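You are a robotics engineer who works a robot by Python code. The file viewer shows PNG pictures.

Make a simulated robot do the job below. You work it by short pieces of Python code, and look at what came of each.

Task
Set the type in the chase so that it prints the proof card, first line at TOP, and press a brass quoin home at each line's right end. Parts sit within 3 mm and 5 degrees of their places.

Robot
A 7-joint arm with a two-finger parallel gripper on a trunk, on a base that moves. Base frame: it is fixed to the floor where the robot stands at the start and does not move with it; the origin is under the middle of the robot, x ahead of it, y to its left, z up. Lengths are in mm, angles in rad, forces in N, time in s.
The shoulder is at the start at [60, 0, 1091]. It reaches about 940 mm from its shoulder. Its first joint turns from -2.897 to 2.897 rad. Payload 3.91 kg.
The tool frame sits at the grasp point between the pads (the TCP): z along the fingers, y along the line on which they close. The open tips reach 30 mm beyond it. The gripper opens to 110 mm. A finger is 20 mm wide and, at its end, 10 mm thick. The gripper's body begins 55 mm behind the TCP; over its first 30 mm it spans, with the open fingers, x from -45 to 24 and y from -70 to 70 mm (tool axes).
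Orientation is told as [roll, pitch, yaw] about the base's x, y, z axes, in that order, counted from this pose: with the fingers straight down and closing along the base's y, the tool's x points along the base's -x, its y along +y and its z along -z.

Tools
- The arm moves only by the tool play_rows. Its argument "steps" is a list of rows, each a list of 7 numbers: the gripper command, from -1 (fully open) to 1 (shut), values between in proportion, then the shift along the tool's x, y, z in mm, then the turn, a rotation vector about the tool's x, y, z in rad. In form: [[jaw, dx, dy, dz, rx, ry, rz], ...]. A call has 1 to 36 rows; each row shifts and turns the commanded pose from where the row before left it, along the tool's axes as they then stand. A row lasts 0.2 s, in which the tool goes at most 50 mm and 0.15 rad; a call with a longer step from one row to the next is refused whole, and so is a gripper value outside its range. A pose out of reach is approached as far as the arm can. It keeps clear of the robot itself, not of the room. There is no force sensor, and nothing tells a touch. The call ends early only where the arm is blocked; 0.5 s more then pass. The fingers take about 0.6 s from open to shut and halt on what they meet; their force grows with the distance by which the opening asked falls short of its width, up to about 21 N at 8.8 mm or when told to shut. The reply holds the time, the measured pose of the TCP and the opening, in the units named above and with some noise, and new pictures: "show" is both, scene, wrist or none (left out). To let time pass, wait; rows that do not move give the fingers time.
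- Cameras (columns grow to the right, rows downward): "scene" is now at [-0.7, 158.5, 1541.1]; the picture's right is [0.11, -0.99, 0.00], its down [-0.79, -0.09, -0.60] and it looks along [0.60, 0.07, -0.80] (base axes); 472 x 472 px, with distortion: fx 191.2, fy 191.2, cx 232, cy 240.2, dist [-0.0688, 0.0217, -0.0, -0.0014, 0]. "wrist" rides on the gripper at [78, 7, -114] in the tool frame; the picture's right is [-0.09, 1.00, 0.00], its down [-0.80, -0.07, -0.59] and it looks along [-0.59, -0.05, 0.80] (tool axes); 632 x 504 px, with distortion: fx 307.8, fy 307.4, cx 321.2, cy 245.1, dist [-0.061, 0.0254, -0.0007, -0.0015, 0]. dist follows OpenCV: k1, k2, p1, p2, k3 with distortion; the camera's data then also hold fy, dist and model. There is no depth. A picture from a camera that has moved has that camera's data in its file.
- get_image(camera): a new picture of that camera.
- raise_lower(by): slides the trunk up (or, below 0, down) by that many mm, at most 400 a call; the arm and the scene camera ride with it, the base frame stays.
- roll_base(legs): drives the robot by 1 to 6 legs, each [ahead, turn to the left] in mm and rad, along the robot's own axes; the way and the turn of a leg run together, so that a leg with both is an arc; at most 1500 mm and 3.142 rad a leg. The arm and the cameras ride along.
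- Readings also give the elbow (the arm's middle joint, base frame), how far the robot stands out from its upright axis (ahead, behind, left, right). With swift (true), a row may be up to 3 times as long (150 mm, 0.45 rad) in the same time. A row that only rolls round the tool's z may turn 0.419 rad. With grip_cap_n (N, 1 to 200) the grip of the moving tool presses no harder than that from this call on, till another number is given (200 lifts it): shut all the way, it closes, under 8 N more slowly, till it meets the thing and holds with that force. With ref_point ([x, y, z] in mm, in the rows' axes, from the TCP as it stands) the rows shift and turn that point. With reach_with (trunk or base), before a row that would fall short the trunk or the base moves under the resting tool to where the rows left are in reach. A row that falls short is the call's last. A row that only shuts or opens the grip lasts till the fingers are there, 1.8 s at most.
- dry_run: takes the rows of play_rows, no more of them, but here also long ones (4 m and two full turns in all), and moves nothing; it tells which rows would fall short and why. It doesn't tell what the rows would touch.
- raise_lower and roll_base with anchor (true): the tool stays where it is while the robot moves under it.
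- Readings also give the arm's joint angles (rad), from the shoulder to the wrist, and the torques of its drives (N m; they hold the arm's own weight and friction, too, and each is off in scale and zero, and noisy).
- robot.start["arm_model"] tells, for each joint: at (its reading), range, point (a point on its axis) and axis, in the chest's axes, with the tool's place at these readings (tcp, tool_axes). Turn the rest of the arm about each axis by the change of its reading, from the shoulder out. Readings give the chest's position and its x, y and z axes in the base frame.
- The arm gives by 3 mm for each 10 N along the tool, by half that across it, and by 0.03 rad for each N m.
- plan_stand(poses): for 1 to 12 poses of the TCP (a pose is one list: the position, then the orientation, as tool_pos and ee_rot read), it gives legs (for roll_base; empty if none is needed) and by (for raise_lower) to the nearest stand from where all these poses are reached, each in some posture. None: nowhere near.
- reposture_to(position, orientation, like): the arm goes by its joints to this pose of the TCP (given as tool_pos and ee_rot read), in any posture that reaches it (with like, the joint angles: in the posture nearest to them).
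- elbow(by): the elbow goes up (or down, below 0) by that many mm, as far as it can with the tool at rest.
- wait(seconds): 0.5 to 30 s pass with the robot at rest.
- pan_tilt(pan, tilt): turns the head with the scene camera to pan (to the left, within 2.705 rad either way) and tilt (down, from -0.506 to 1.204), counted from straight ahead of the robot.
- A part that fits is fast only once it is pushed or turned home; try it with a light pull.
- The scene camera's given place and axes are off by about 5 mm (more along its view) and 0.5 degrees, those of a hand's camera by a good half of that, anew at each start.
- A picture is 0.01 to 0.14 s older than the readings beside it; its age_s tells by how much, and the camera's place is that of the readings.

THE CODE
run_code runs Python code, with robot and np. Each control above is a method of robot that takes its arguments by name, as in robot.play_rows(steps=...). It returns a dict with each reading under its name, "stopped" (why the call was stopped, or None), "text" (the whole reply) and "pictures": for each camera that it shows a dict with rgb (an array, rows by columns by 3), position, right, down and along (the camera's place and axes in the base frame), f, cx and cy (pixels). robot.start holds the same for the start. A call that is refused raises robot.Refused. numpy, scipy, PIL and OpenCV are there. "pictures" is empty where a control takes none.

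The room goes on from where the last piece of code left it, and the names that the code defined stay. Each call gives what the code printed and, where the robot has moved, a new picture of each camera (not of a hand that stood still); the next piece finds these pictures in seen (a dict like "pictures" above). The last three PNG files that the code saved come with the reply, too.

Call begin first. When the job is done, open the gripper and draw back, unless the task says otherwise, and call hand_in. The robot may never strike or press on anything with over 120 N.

Request:
begin()

```text
The code runs in /workdir/runs/start0.
t: 0.0
tool_pos: [398.6, -250.0, 1070.8]
ee_rot: [0.001, -0.001, -0.002]
finger_gap: 110.1
joint angles: [0.55, 0.215, -0.099, 1.995, 0.026, 0.934, -0.663]
joint torques: [0.85, -12.81, 0.15, -7.73, 0.05, -0.14, 0.03]
elbow: [157.6, -62.5, 1452.3]
trunk travel left (down, up): [-536.0, 74.0]
robot x, y, heading: [-4.5, -0.4, 0.001]
stands out: [457.0, 250.0, 258.0, 321.0]
chest position: [0.5, 0.5, 1090.7]
chest axes: [[1.0, 0.0, 0.0], [0.0, 1.0, 0.0], [0.0, 0.0, 1.0]]
head pan, tilt: [0.112, 0.927]
at 0 s; pictures: scene, wrist
```

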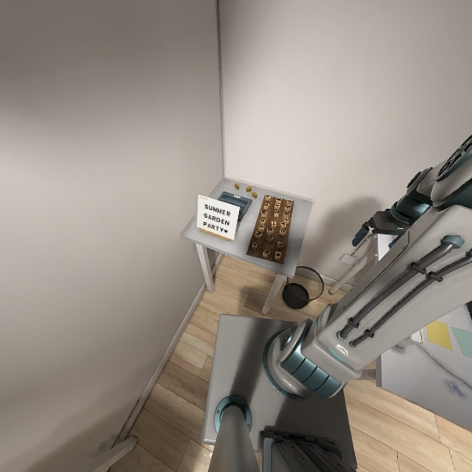

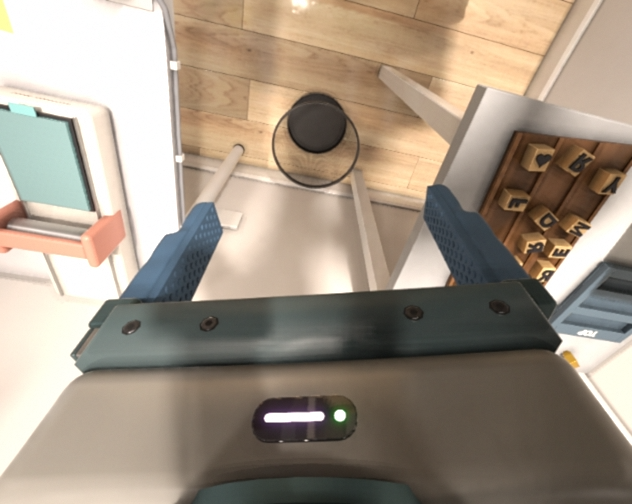

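```python
import json
from PIL import Image
s=robot.start
for k,v in s.items():
    if k not in('pictures',): print(k,':',v)
for c,p in s['pictures'].items():
    print(c,{k:(v if k!='rgb' else v.shape) for k,v in p.items()})
im=Image.fromarray(s['pictures']['scene']['rgb']).crop((170,160,330,300)).resize((1280,1120),Image.BICUBIC); im.save('a.png')
```

```text
stopped : None
text : t: 0.0
tool_pos: [398.6, -250.0, 1070.8]
ee_rot: [0.001, -0.001, -0.002]
finger_gap: 110.1
joint angles: [0.55, 0.215, -0.099, 1.995, 0.026, 0.934, -0.663]
joint torques: [0.85, -12.81, 0.15, -7.73, 0.05, -0.14, 0.03]
elbow: [157.6, -62.5, 1452.3]
trunk travel left (down, up): [-536.0, 74.0]
robot x, y, heading: [-4.5, -0.4, 0.001]
stands out: [457.0, 250.0, 258.0, 321.0]
chest position: [0.5, 0.5, 1090.7]
chest axes: [[1.0, 0.0, 0.0], [0.0, 1.0, 0.0], [0.0, 0.0, 1.0]]
head pan, tilt: [0.112, 0.927]
t : 0.0
tool_pos : [398.6, -250.0, 1070.8]
ee_rot : [0.001, -0.001, -0.002]
finger_gap : 110.1
joint angles : [0.55, 0.215, -0.099, 1.995, 0.026, 0.934, -0.663]
joint torques : [0.85, -12.81, 0.15, -7.73, 0.05, -0.14, 0.03]
elbow : [157.6, -62.5, 1452.3]
trunk travel left (down, up) : [-536.0, 74.0]
robot x, y, heading : [-4.5, -0.4, 0.001]
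stands out : [457.0, 250.0, 258.0, 321.0]
chest position : [0.5, 0.5, 1090.7]
chest axes : [[1.0, 0.0, 0.0], [0.0, 1.0, 0.0], [0.0, 0.0, 1.0]]
head pan, tilt : [0.112, 0.927]
arm_model : {'at': [0.55013, 0.21415, -0.09896, 1.99474, 0.02601, 0.93375, -0.66253], 'range': [[-2.86234, 2.86234], [-1.46608, 2.05949], [-2.56563, 2.56563], [0.03491, 2.56563], [-2.86234, 2.86234], [-2.00713, 2.00713], [-3.00197, 3.00197]], 'point': [[60.0, 0.0, -159.9], [60.0, 0.0, 0.1], [80.6, -12.7, 111.5], [158.2, -64.6, 363.4], [247.5, -133.0, 327.1], [398.4, -250.7, 185.6], [398.4, -250.7, 115.6]], 'axis': [[0.0, 0.0, -1.0], [0.5229, 0.8524, 0.0], [0.1812, -0.1112, 0.9771], [0.6025, 0.7978, -0.021], [0.6339, -0.4944, -0.5948], [0.615, 0.7885, 0.0], [0.0, 0.0, -1.0]], 'slides': [False, False, False, False, False, False, False], 'tcp': [398.4, -250.7, -19.4], 'tool_axes': [[-1.0, -0.0001, 0.0], [-0.0001, 1.0, 0.0], [0.0, 0.0, -1.0]]}
scene {'position': array([-7.0000e-01,  1.5850e+02,  1.5411e+03]), 'right': array([ 0.1106, -0.9939,  0.    ]), 'down': array([-0.7945, -0.0884, -0.6008]), 'along': array([ 0.5971,  0.0665, -0.7994]), 'f': 191.2, 'cx': 232.0, 'cy': 240.2, 'fy': 191.2, 'dist': array([-0.0688,  0.0217, -0.    , -0.0014,  0.    ]), 'model': 'radial', 'age_s': 0.037, 'rgb': (472, 472, 3)}
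wrist {'position': array([ 320.2, -243.2, 1185.2]), 'right': array([8.780e-02, 9.961e-01, 5.000e-04]), 'down': array([ 0.8007, -0.0708,  0.5948]), 'along': array([ 0.5926, -0.0519, -0.8039]), 'f': 307.8, 'cx': 321.2, 'cy': 245.1, 'fy': 307.4, 'dist': array([-0.061 ,  0.0254, -0.0007, -0.0015,  0.    ]), 'model': 'radial', 'age_s': 0.028, 'rgb': (504, 632, 3)}
at 0 s; pictures: a.png
```

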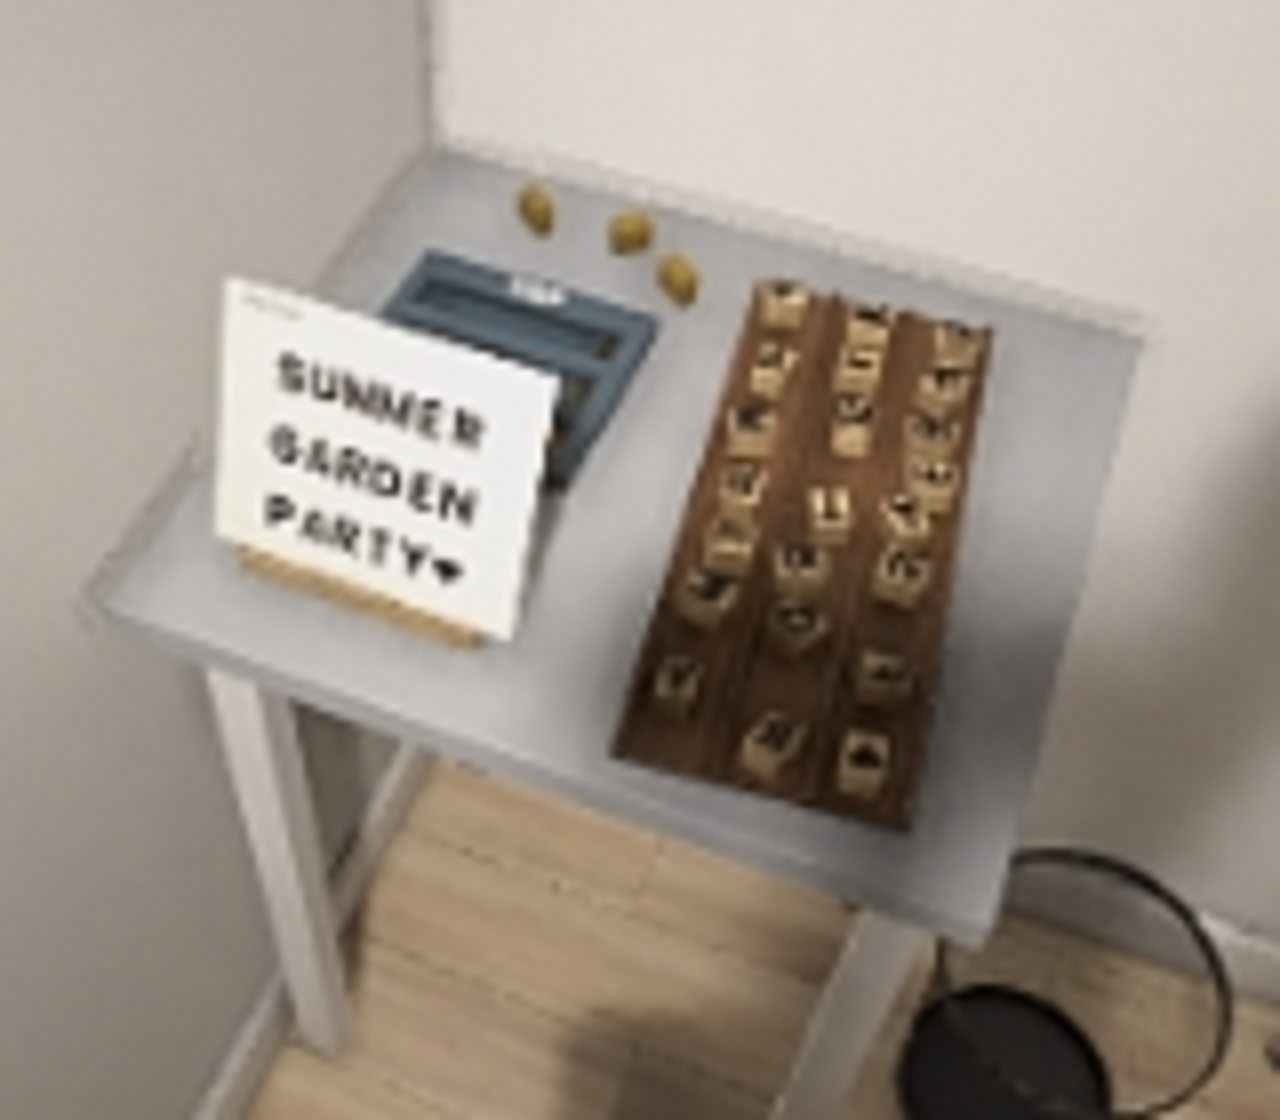

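```python
import cv2, pickle
from scipy.spatial.transform import Rotation as Rot
np.set_printoptions(precision=3,suppress=True,linewidth=160)
def K_(p): return np.array([[p['f'],0,p['cx']],[0,p['fy'],p['cy']],[0,0,1.]])
def Rc(p): 
    R=np.array([p['right'],p['down'],p['along']]).T
    u,_,vt=np.linalg.svd(R); return u@vt
def ray(p,uv):
    n=cv2.undistortPointsIter(np.array(uv,float).reshape(-1,1,2),K_(p),np.array(p['dist'],float),None,None,(3,50,1e-9)).reshape(-1,2)
    d=np.c_[n,np.ones(len(n))]@Rc(p).T
    return d/np.linalg.norm(d,axis=1)[:,None]
def onz(p,uv,z):
    d=ray(p,uv); o=np.array(p['position']); return o+d*((z-o[2])/d[:,2])[:,None]
def proj(p,X):
    X=(np.array(X,float).reshape(-1,3)-p['position'])@Rc(p)
    x=X[:,0]/X[:,2];y=X[:,1]/X[:,2];k1,k2,p1,p2,k3=p['dist'];r2=x*x+y*y
    f=1+k1*r2+k2*r2*r2+k3*r2**3
    xd=x*f+2*p1*x*y+p2*(r2+2*x*x); yd=y*f+p1*(r2+2*y*y)+2*p2*x*y
    return np.c_[p['f']*xd+p['cx'],p['fy']*yd+p['cy']]
def tri(obs):
    A=np.zeros((3,3));b=np.zeros(3)
    for p,uv in obs:
        d=ray(p,uv)[0];M=np.eye(3)-np.outer(d,d);A+=M;b+=M@p['position']
    X=np.linalg.solve(A,b)
    return X,[float(np.linalg.norm(proj(p,X)[0]-uv)) for p,uv in obs]
R0=np.diag([-1.,1,-1])
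def Rtool(e): return Rot.from_euler('xyz',e).as_matrix()@R0
S0=s['pictures']['scene'];W0=s['pictures']['wrist']
print(tri([(S0,(293.1,276.5)),(W0,(487,88))]))
print(tri([(S0,(283.5,263.3)),(W0,(516,131))]))
print(tri([(S0,(278,254.3)),(W0,(543,158))]))
X=tri([(S0,(293.1,276.5)),(W0,(487,88))])[0]
for n,uv in dict(nl=(90,600),fl=(440,150),fr=(1140,335),nr=(985,935),q1=(535,210),q2=(630,235),q3=(678,280),ch1=(430,255),ch2=(658,318),cardb1=(240,565),cardb2=(475,648)).items():
    print(n,onz(S0,(170+uv[0]/8,160+uv[1]/8),X[2]))
```

```text
(array([392.317, -60.135, 801.078]), [0.983358441217524, 3.694567749342472])
(array([442.607, -19.368, 814.638]), [0.3295243558098947, 1.2051384864259067])
(array([470.122,   8.34 , 838.701]), [0.11634815042798397, 0.428333604965716])
nl [[556.296 473.857 801.078]]
fl [[1039.29   319.453  801.078]]
fr [[ 880.46  -214.087  801.078]]
nr [[386.248 -61.182 801.078]]
q1 [[970.457 236.112 801.078]]
q2 [[948.343 161.326 801.078]]
q3 [[899.894 123.022 801.078]]
ch1 [[907.62  309.382 801.078]]
ch2 [[855.958 135.895 801.078]]
cardb1 [[594.215 386.945 801.078]]
cardb2 [[545.853 232.092 801.078]]
at 0 s; pictures: none, as the robot has not moved
```

```python
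class St: pass
G=St(); G.last=s; G.jaw=-1.0; G.pics=[]
G.p=np.array(s['tool_pos'],float); G.R=Rtool(s['ee_rot'])
def meas(r=None):
    r=r or G.last
    return np.array(r['tool_pos'],float),Rtool(r['ee_rot'])
def sync(): G.p,G.R=meas()
def Rdown(yaw,pitch=0,roll=0): return Rot.from_euler('xyz',[roll,pitch,yaw]).as_matrix()@R0
def mkrows(p0,R0_,p1,R1,jaw,step=45,rstep=0.14):
    rv=Rot.from_matrix(R0_.T@R1).as_rotvec(); ang=np.linalg.norm(rv)
    if ang>1e-6 and abs(rv[2])/ang>0.99999999 and False: rstep=0.4
    n=int(max(1,np.ceil(np.linalg.norm(p1-p0)/step),np.ceil(ang/rstep)))
    rows=[];R=R0_.copy();dR=Rot.from_rotvec(rv/n).as_matrix()
    for i in range(n):
        rows.append([float(jaw),*map(float,R.T@((p1-p0)/n)),*map(float,rv/n)]);R=R@dR
    return rows
def play(rows,show=None,**kw):
    for i in range(0,len(rows),36):
        a=dict(steps=rows[i:i+36],**kw)
        if show and i+36>=len(rows): a['show']=show
        r=robot.play_rows(**a); G.last=r
        if r['stopped']:
            print('STOPPED',r['stopped']); print(r['text']); sync(); return r
    return r
def go(p=None,R=None,jaw=None,step=45,rstep=0.14,show=None,**kw):
    p=G.p if p is None else np.array(p,float); R=G.R if R is None else R
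    if jaw is not None: G.jaw=jaw
    rows=mkrows(G.p,G.R,p,R,G.jaw,step,rstep)
    G.p=p.copy();G.R=R.copy()
    return play(rows,show,**kw)
def st():
    r=G.last;p,R=meas()
    print('t',r['t'],'pos',p,'err',p-G.p,'rot',r['ee_rot'],'rerr',Rot.from_matrix(R@G.R.T).as_rotvec(),'gap',r['finger_gap'],'\n  q',r['joint angles'],'tq',r['joint torques'],'elb',r['elbow'])
def shot(cam='wrist'):
    r=robot.get_image(camera=cam); p=r['pictures'][cam]
    if 'tool_pos' in r: p['tp']=np.array(r['tool_pos']);p['tR']=Rtool(r['ee_rot'])
    p['cp']=G.p.copy();p['cR']=G.R.copy()
    G.pics.append(p); return p
def save(p,name='a.png',box=None,k=2):
    im=Image.fromarray(p['rgb'] if isinstance(p,dict) else p)
    if box: im=im.crop(box)
    im.resize((int(im.width*k),int(im.height*k)),Image.BICUBIC).save(name)
r=go([480,130,1120],Rdown(-0.3,0.15)); st()
p=shot(); print(p.keys()); save(p)
```

```text
t 2.3 pos [ 479.4  130.  1120.2] err [-0.6  0.   0.2] rot [-0.001, 0.155, -0.296] rerr [0.001 0.005 0.004] gap 110.1 
  q [-0.089, 0.269, 0.213, 1.777, 0.028, 1.232, 0.581] tq [1.3, -14.16, 1.01, -7.8, 0.25, -0.06, 0.05] elb [199.0, 17.7, 1446.4]
dict_keys(['position', 'right', 'down', 'along', 'f', 'cx', 'cy', 'fy', 'dist', 'model', 'age_s', 'rgb', 'cp', 'cR'])
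at 2 s; pictures: scene, wrist, a.png
```

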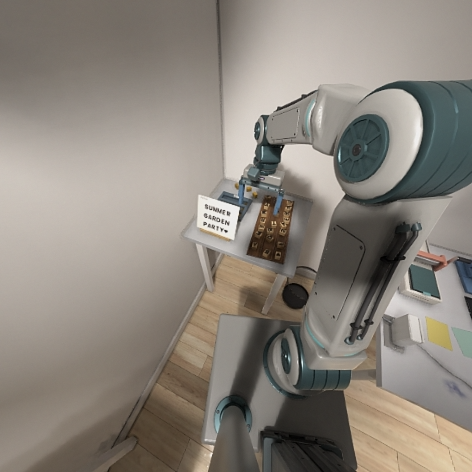

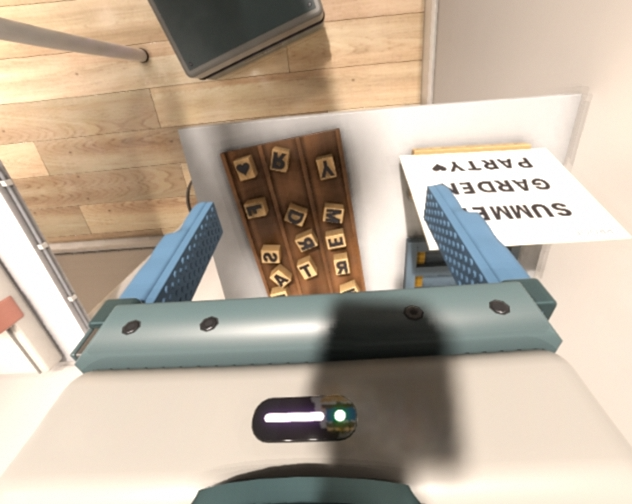

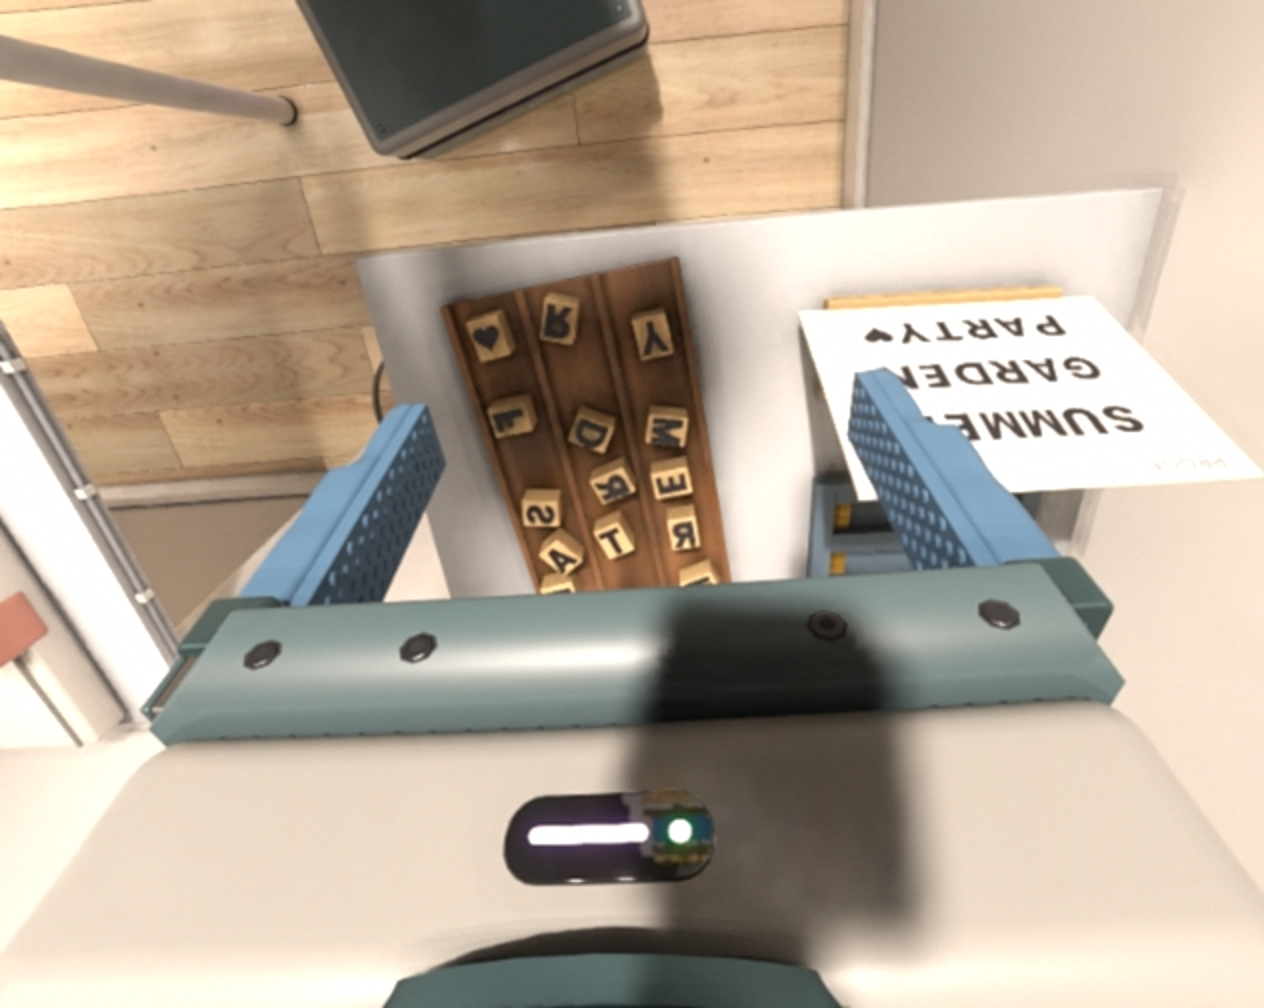

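```python
W1=p
def sc(u,v): return (170+(u+.5)/8-.5,160+(v+.5)/8-.5)
def w2(u,v): return ((u+.5)/2-.5,(v+.5)/2-.5)
print('nr',tri([(S0,sc(985,935)),(W0,(486,87)),(W1,w2(358,261))]))
print('nl',tri([(S0,sc(90,600)),(W1,w2(1170,188))]))
print('case nr',tri([(S0,sc(910,828)),(W0,(516,131)),(W1,w2(443,306))]))
print('case nl',tri([(S0,sc(612,752)),(W1,w2(678,258))]))
print('heart',tri([(S0,sc(864,755)),(W0,(543,158)),(W1,w2(487,338))]))
print('card tl',tri([(S0,sc(228,280)),(W1,w2(1260,476))]))
print('card tr',tri([(S0,sc(558,378)),(W1,w2(860,499))]))
print('card br',tri([(S0,sc(512,640)),(W1,w2(800,311))]))
print('card bl',tri([(S0,sc(215,538)),(W1,w2(1095,296))]))
for z in (200,250,300): print(z,onz(W1,[w2(385,150),w2(645,30)],z), onz(S0,[(220,315),(297,323)],z))
print('legs',onz(S0,[sc(325,1050),(267,312)],0), onz(W1,[w2(290,110)],0))
print('wall', onz(W1,[w2(848,20),w2(845,200),w2(20,500),w2(300,480)],0))
```

```text
nr (array([394.439, -59.486, 796.198]), [0.9000947709797055, 2.2348783169001534, 1.4691373249634956])
nl (array([557.79 , 474.435, 797.783]), [0.8147818174754687, 3.6212910129108566])
case nr (array([445.399, -16.741, 809.838]), [0.7546597967234616, 0.8277064061414191, 1.9061158892043473])
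case nl (array([477.417, 148.354, 809.214]), [0.23441877281167417, 0.8031796667891659])
heart (array([473.502,  11.184, 834.672]), [0.4267016962863597, 1.0880888464332903, 1.2665189489418542])
card tl (array([655.583, 384.658, 979.572]), [0.31371510878048114, 1.71861112544755])
card tr (array([586.892, 193.494, 990.256]), [0.06005570791439549, 0.2763574066531041])
card br (array([535.59, 212.04, 829.6 ]), [0.2629898359261387, 0.9546924401746557])
card bl (array([599.488, 403.568, 822.813]), [0.10358019447711918, 0.42941382269463])
200 [[ 239.535 -214.123  200.   ]
 [ 249.641  208.03   200.   ]] [[ 356.365  280.503  200.   ]
 [ 357.243 -241.96   200.   ]]
250 [[ 248.304 -196.505  250.   ]
 [ 257.926  205.45   250.   ]] [[ 343.053  275.955  250.   ]
 [ 343.898 -227.029  250.   ]]
300 [[ 257.072 -178.886  300.   ]
 [ 266.211  202.869  300.   ]] [[ 329.741  271.406  300.   ]
 [ 330.553 -212.099  300.   ]]
legs [[598.533 410.426   0.   ]
 [472.541 -68.74    0.   ]] [[  84.106 -408.306    0.   ]]
wall [[  327.846   536.779     0.   ]
 [  595.193   464.549     0.   ]
 [  495.294 -1531.13     -0.   ]
 [  706.232  -842.119     0.   ]]
at 2 s; pictures: none, as the robot has not moved
```

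```python
r=go([690,150,1110],Rdown(-0.1,0.1),jaw=-1); st()
W2=shot(); save(W2)
r=robot.pan_tilt(pan=0.0,tilt=1.2); S1=r['pictures']['scene']; save(S1,'b.png')
```

```text
t 3.8 pos [ 688.2  150.3 1109.3] err [-1.8  0.3 -0.7] rot [0.003, 0.101, -0.099] rerr [0.003 0.001 0.001] gap 110.1 
  q [-0.15, 0.878, 0.19, 0.787, -0.106, 1.581, 0.38] tq [0.95, -24.29, 1.07, -8.52, 0.03, -0.02, 0.06] elb [372.4, 54.4, 1304.6]
at 5 s; pictures: scene, wrist, a.png, b.png
```

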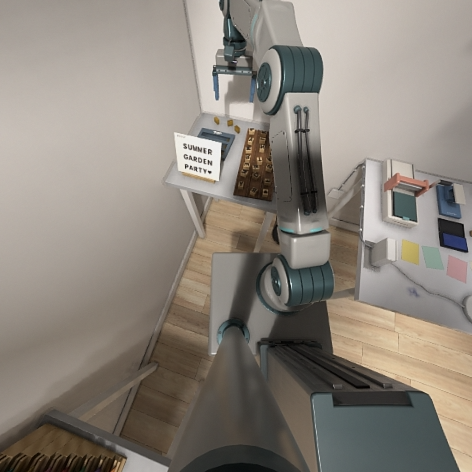

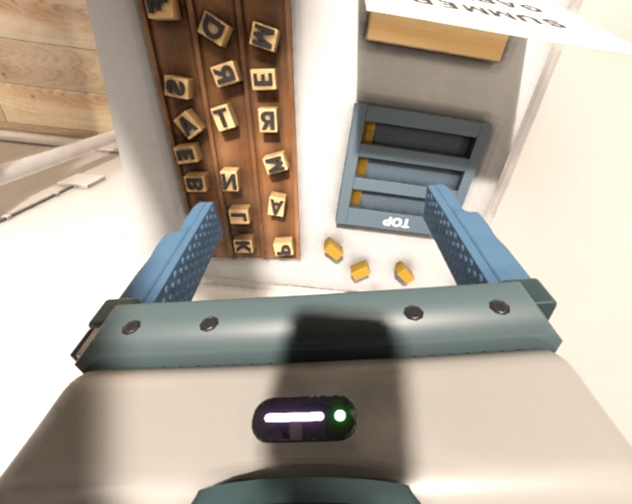

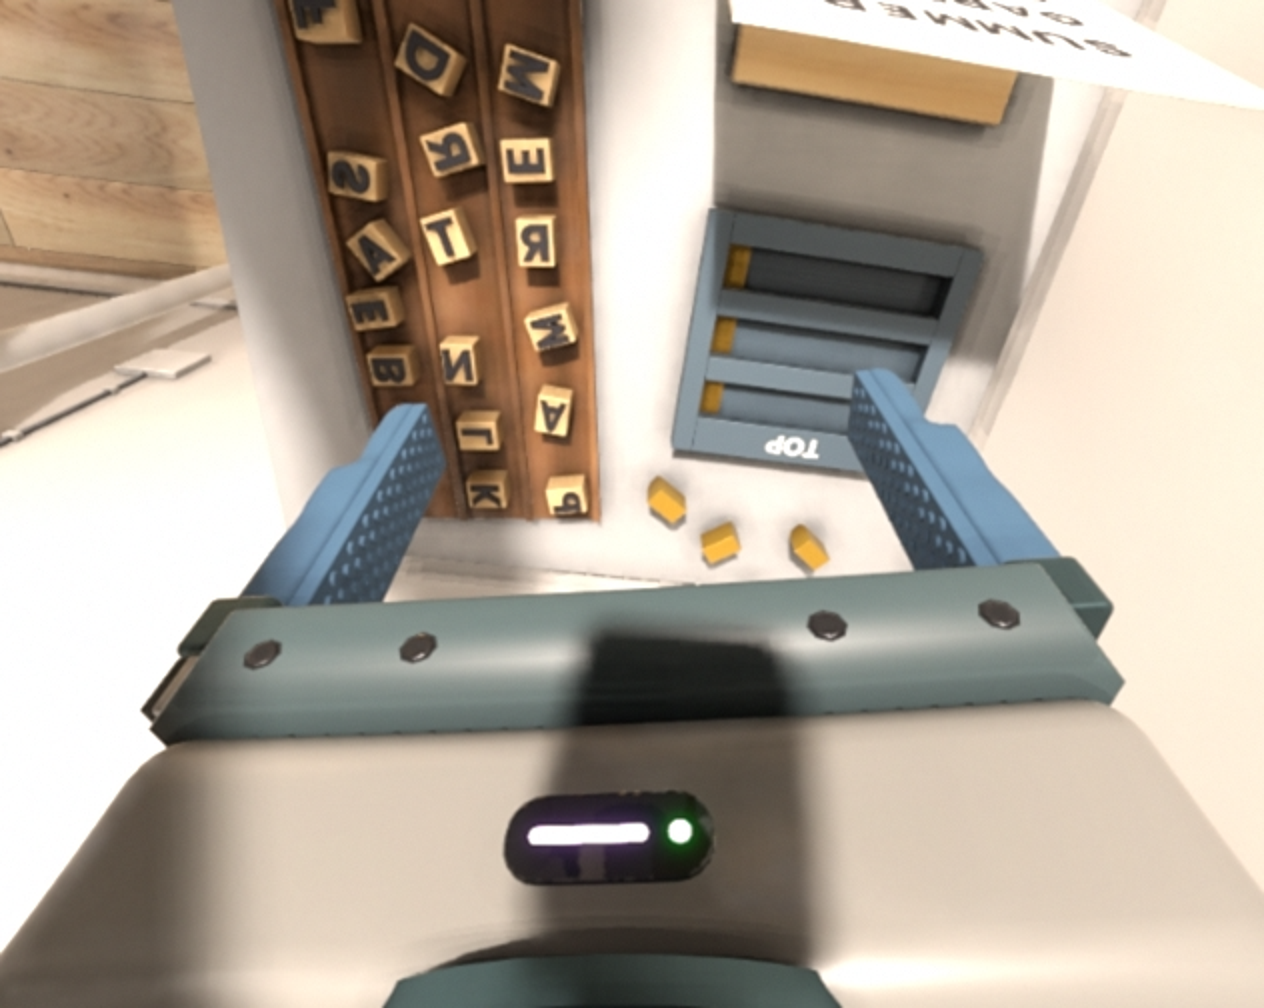

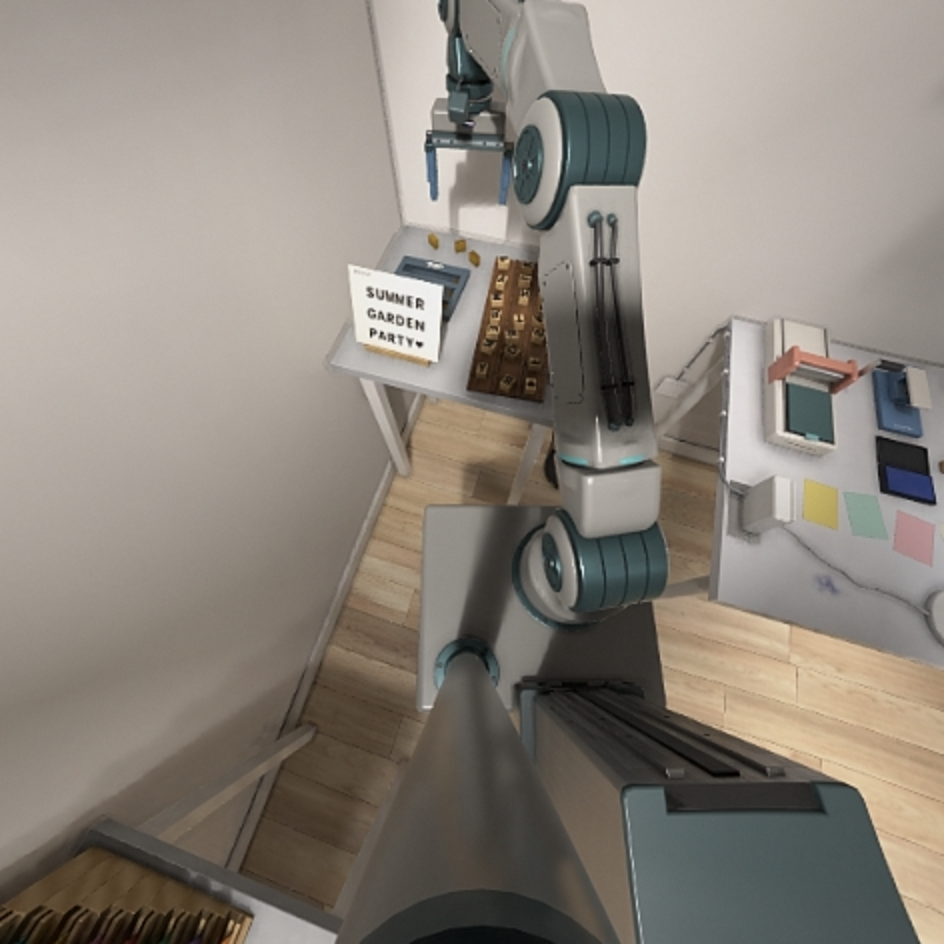

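```python
print('q',[onz(W2,w2(*uv),820)[0] for uv in [(668,503),(720,545),(810,550)]])
print('chase',onz(W2,[w2(712,208),w2(982,250),w2(673,450)],815))
print('case',onz(W2,[w2(598,520),w2(430,517)],810))
print('left leg',onz(S1,[w2(405,470),w2(515,500),w2(312,732)],0))
print('wall',onz(S1,[w2(390,475),w2(300,720),w2(245,860)],0))
print('tbl right',onz(S1,[w2(712,598),w2(733,318)],790))
print('tbl behind',onz(S1,[w2(100,825),w2(330,925)],800))
print('plat',tri([(S0,(220,315)),(S1,w2(427,506))]), onz(S1,[w2(427,506),w2(420,708),w2(663,705)],880))
for P in ([[950,236,830,0,0,-0.3],[470,10,830,0,0,-0.3],[950,236,1000,0,0,-0.3],[860,-130,830,0,0,-0.3]],):
    r=robot.plan_stand(poses=P); print(r['text'])
```

```text
q [array([877.815, 133.255, 820.   ]), array([925.455, 168.538, 820.   ]), array([944.1  , 241.185, 820.   ])]
chase [[672.81  195.407 815.   ]
 [727.614 364.975 815.   ]
 [835.099 144.305 815.   ]]
case [[889.836  73.582 810.   ]
 [862.317 -61.815 810.   ]]
left leg [[ 626.116  408.323    0.   ]
 [ 489.825  -61.495    0.   ]
 [-367.253  681.766    0.   ]]
wall [[ 602.694  471.794    0.   ]
 [-330.773  729.227    0.   ]
 [-728.576  849.988    0.   ]]
tbl right [[  29.633 -318.957  790.   ]
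 [ 721.824 -546.896  790.   ]]
tbl behind [[-313.089  716.477  800.   ]
 [-427.872  343.468  800.   ]]
plat (array([ 132.09 ,  201.638, 1044.14 ]), [0.8421819843935783, 0.8143858031053974]) [[ 184.534  216.46   880.   ]
 [-131.91   216.237  880.   ]
 [-132.095 -151.119  880.   ]]
legs: [[0.0, 0.644], [375.0, 0.0], [0.0, -0.644]]
by: -200.0
at 5 s; pictures: scene, wrist
```

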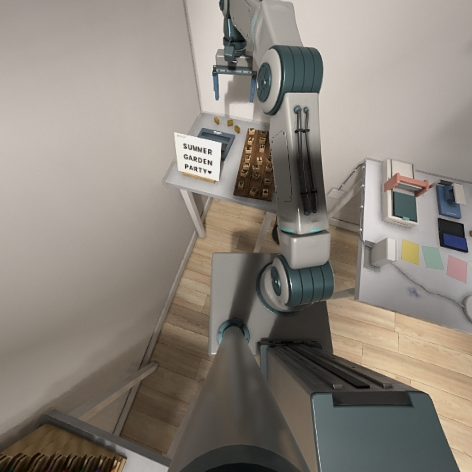

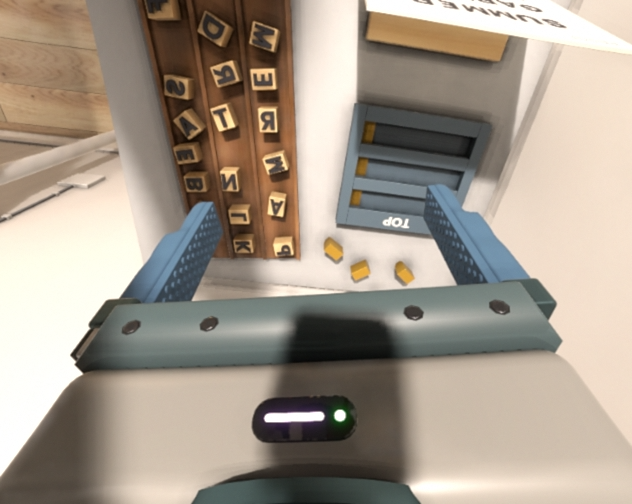

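```python
r=go([380,-220,1170],Rdown(-0.3,0)); st()
r=robot.roll_base(legs=[[0,0.80],[255,0],[0,-1.08]]); G.last=r; sync(); print(r['text'])
```

```text
t 7.6 pos [ 380.  -219.2 1171.2] err [0.  0.8 1.2] rot [0.0, -0.006, -0.298] rerr [-0.002 -0.006  0.002] gap 110.1 
  q [0.501, 0.024, -0.103, 1.922, 0.005, 1.192, -0.307] tq [0.36, -10.3, 0.22, -8.12, 0.0, -0.06, 0.1] elb [98.9, -25.9, 1467.6]
t: 14.3
tool_pos: [479.8, -134.0, 1171.9]
ee_rot: [-0.004, -0.002, -0.586]
finger_gap: 110.1
joint angles: [0.499, 0.026, -0.103, 1.92, 0.0, 1.192, -0.304]
joint torques: [0.78, -9.5, 0.54, -8.39, -0.03, -0.13, 0.08]
elbow: [265.3, 129.0, 1470.1]
trunk travel left (down, up): [-536.0, 74.0]
robot x, y, heading: [175.2, 181.1, -0.286]
stands out: [434.0, 257.0, 258.0, 289.0]
chest position: [177.5, 182.3, 1090.5]
chest axes: [[0.9587, -0.2845, -0.0001], [0.2845, 0.9587, -0.0001], [0.0001, 0.0001, 1.0]]
head pan, tilt: [0.002, 1.199]
at 14 s; pictures: scene, wrist
```

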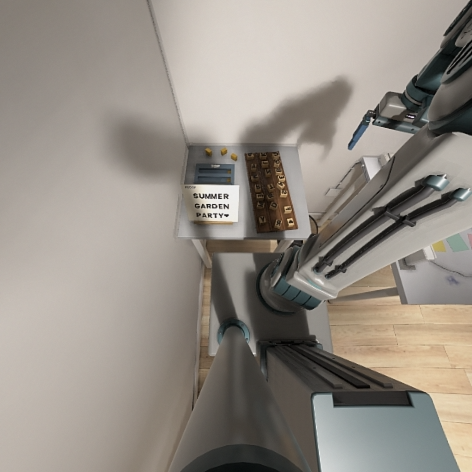

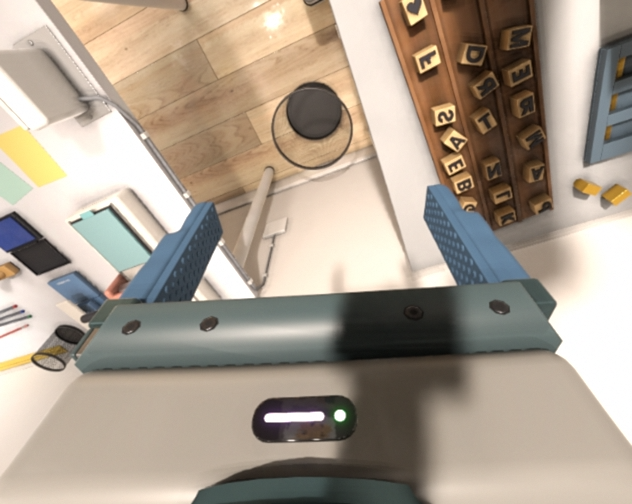

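```python
def campose(cam_xyz,R): return np.array(cam_xyz,float)-R@np.array([78,7,-114.])
def shot(cam='wrist'):
    r=robot.get_image(camera=cam); p=r['pictures'][cam]
    if 'tool_pos' in r: p['tp']=np.array(r['tool_pos']);p['tR']=Rtool(r['ee_rot'])
    p['cp']=G.p.copy();p['cR']=G.R.copy()
    G.pics.append(p); return p
R=Rdown(-0.2,0.3)
go([560,30,1080],R)
C=[]
for i,(x,y) in enumerate([(530,50),(650,28),(770,5)]):
    go(campose([x,y,1060],R),R); robot.wait(seconds=0.5); st()
    p=shot(); C.append(p); save(p,'abc'[i]+'.png',(100,0,560,320),3)
print(robot.get_image(camera='wrist')['text'])
```

```text
t 17.0 pos [569.5  33.7 926.2] err [ 0.878 -1.328 -1.841] rot [0.002, 0.301, -0.2] rerr [ 0.002  0.001 -0.001] gap 110.1 
  q [0.161, 0.497, 0.115, 2.128, -0.127, 0.824, -0.037] tq [0.24, -15.69, 0.77, -4.99, 0.07, 0.13, 0.06] elb [427.9, 78.5, 1407.8]
t 18.5 pos [689.4  12.  926.9] err [ 0.778 -1.028 -1.141] rot [0.001, 0.301, -0.201] rerr [ 0.001  0.001 -0.001] gap 110.1 
  q [0.11, 0.71, 0.117, 1.693, -0.119, 1.047, -0.021] tq [0.75, -19.88, 0.89, -6.63, 0.03, 0.16, 0.09] elb [494.0, 62.4, 1356.0]
t 20.0 pos [809.1  -9.8 927.6] err [ 0.478  0.172 -0.441] rot [0.002, 0.303, -0.203] rerr [ 0.002  0.003 -0.004] gap 110.1 
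  q [0.058, 0.995, 0.112, 1.107, -0.115, 1.347, -0.026] tq [0.7, -24.58, 1.33, -7.43, 0.0, 0.14, 0.08] elb [557.0, 54.5, 1264.9]
taken
at 20 s; pictures: scene, wrist, a.png, b.png, c.png
```

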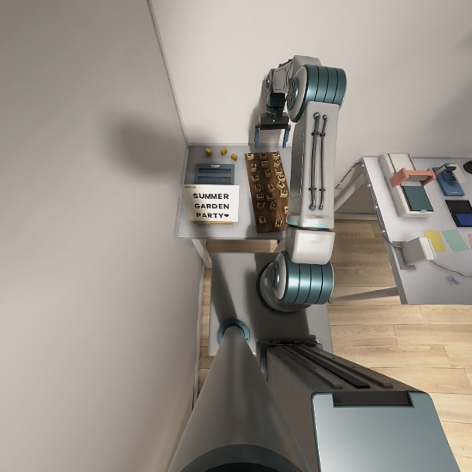

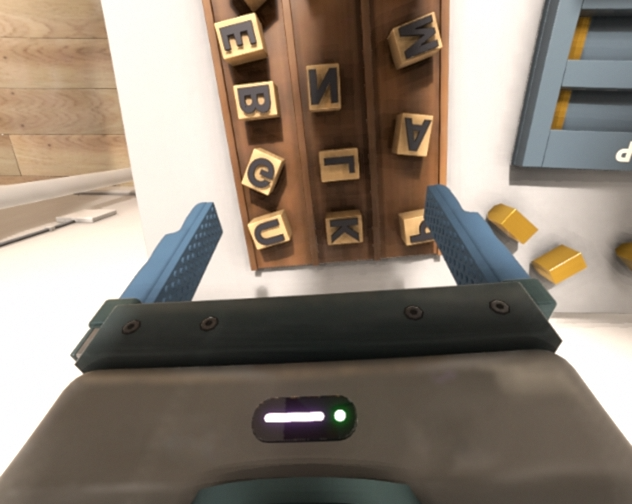

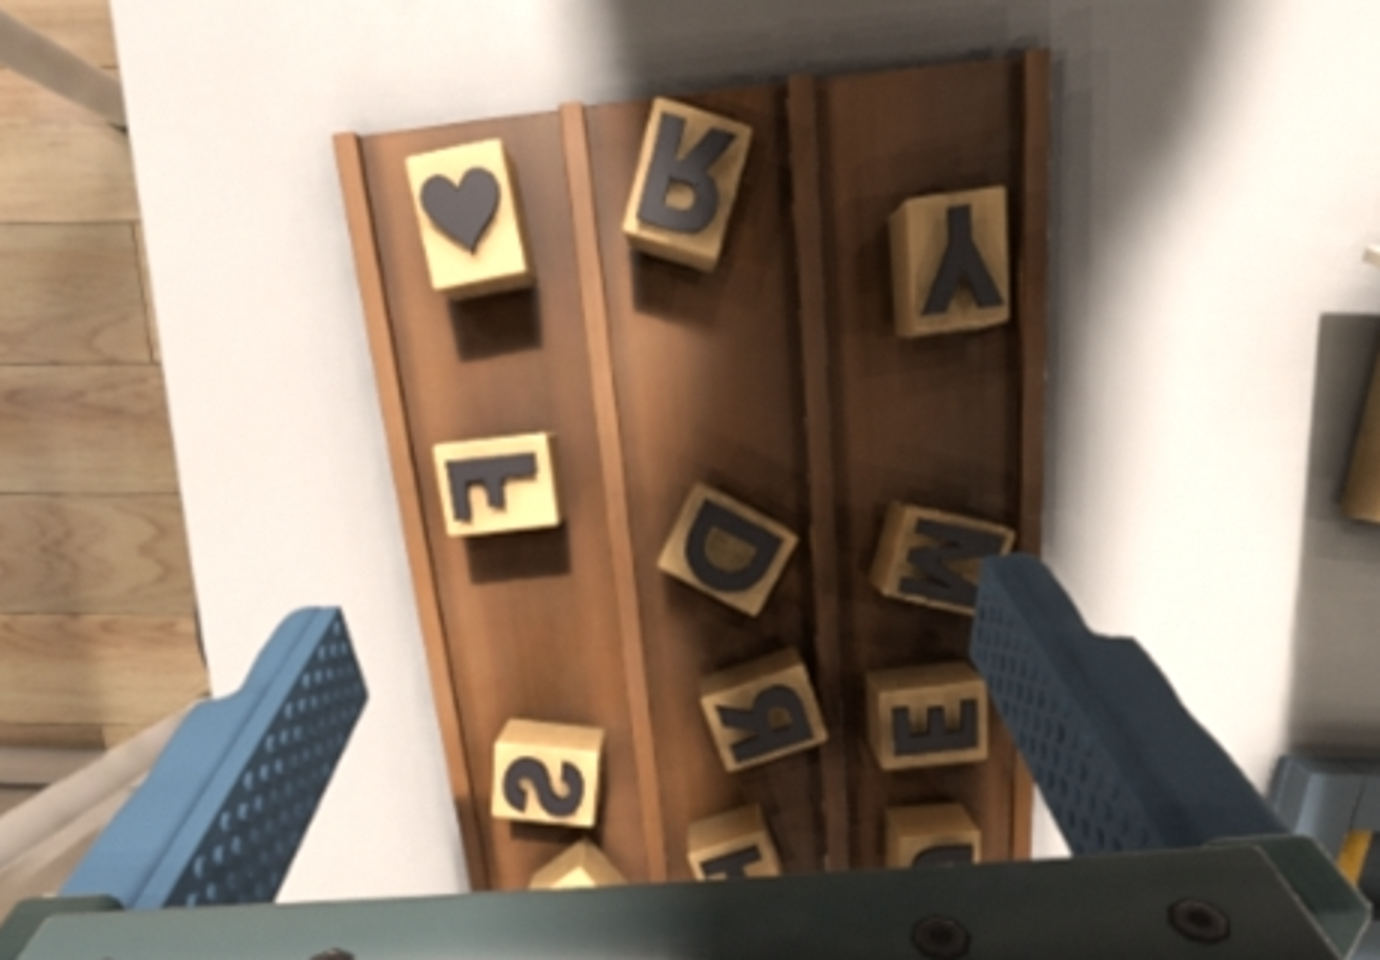

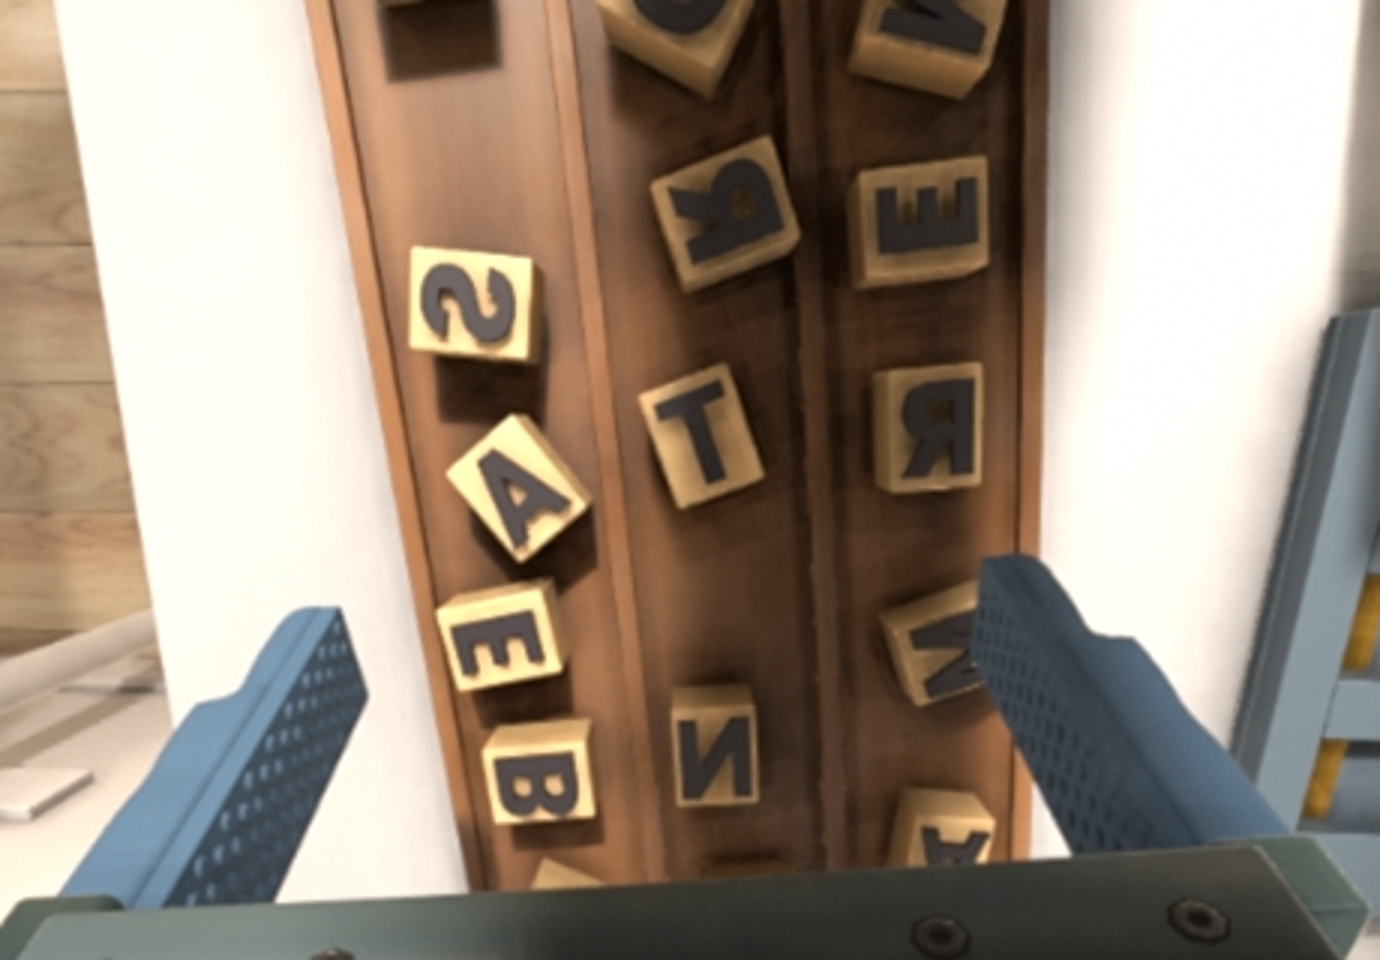

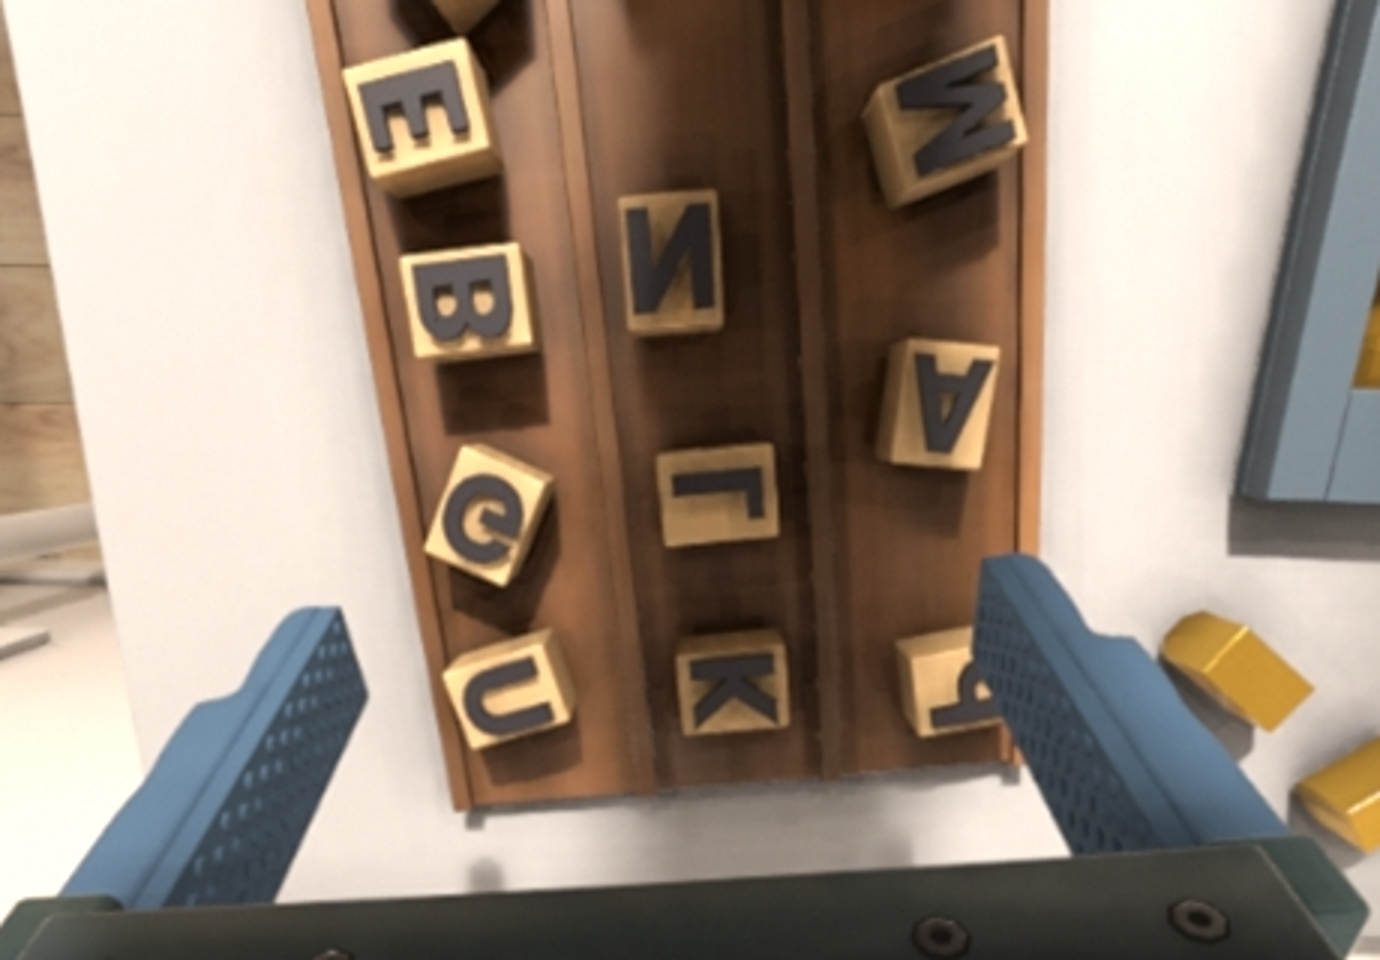

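```python
go([760,60,1000],Rdown(0.3,0.1))
R=Rdown(1.25,0.0)
go([770,150,960],R)
D=[]
for i,(x,y,z) in enumerate([(750,150,1030),(850,60,1000)]):
    go(campose([x,y,z],R),R); robot.wait(seconds=0.5); st()
    p=shot(); D.append(p); save(p,'abc'[i]+'.png',(100,0,560,320),3)
```

```text
t 24.4 pos [781.2 220.  914.6] err [-0.038 -1.814 -1.4  ] rot [-0.001, 0.003, 1.246] rerr [-0.003  0.    -0.004] gap 110.1 
  q [-0.072, 0.78, 0.454, 1.656, -0.442, 0.81, -0.813] tq [1.04, -20.09, 3.47, -6.82, 0.07, -0.25, 0.01] elb [522.7, 117.0, 1336.0]
t 26.1 pos [881.6 128.5 885.5] err [ 0.362 -3.314 -0.5  ] rot [0.002, -0.002, 1.247] rerr [ 0.003  0.001 -0.003] gap 110.1 
  q [-0.002, 1.047, 0.438, 1.189, -0.449, 1.002, -1.051] tq [0.66, -24.43, 3.21, -7.31, -0.05, -0.17, 0.08] elb [573.6, 82.3, 1250.5]
at 27 s; pictures: scene, wrist, a.png, b.png
```

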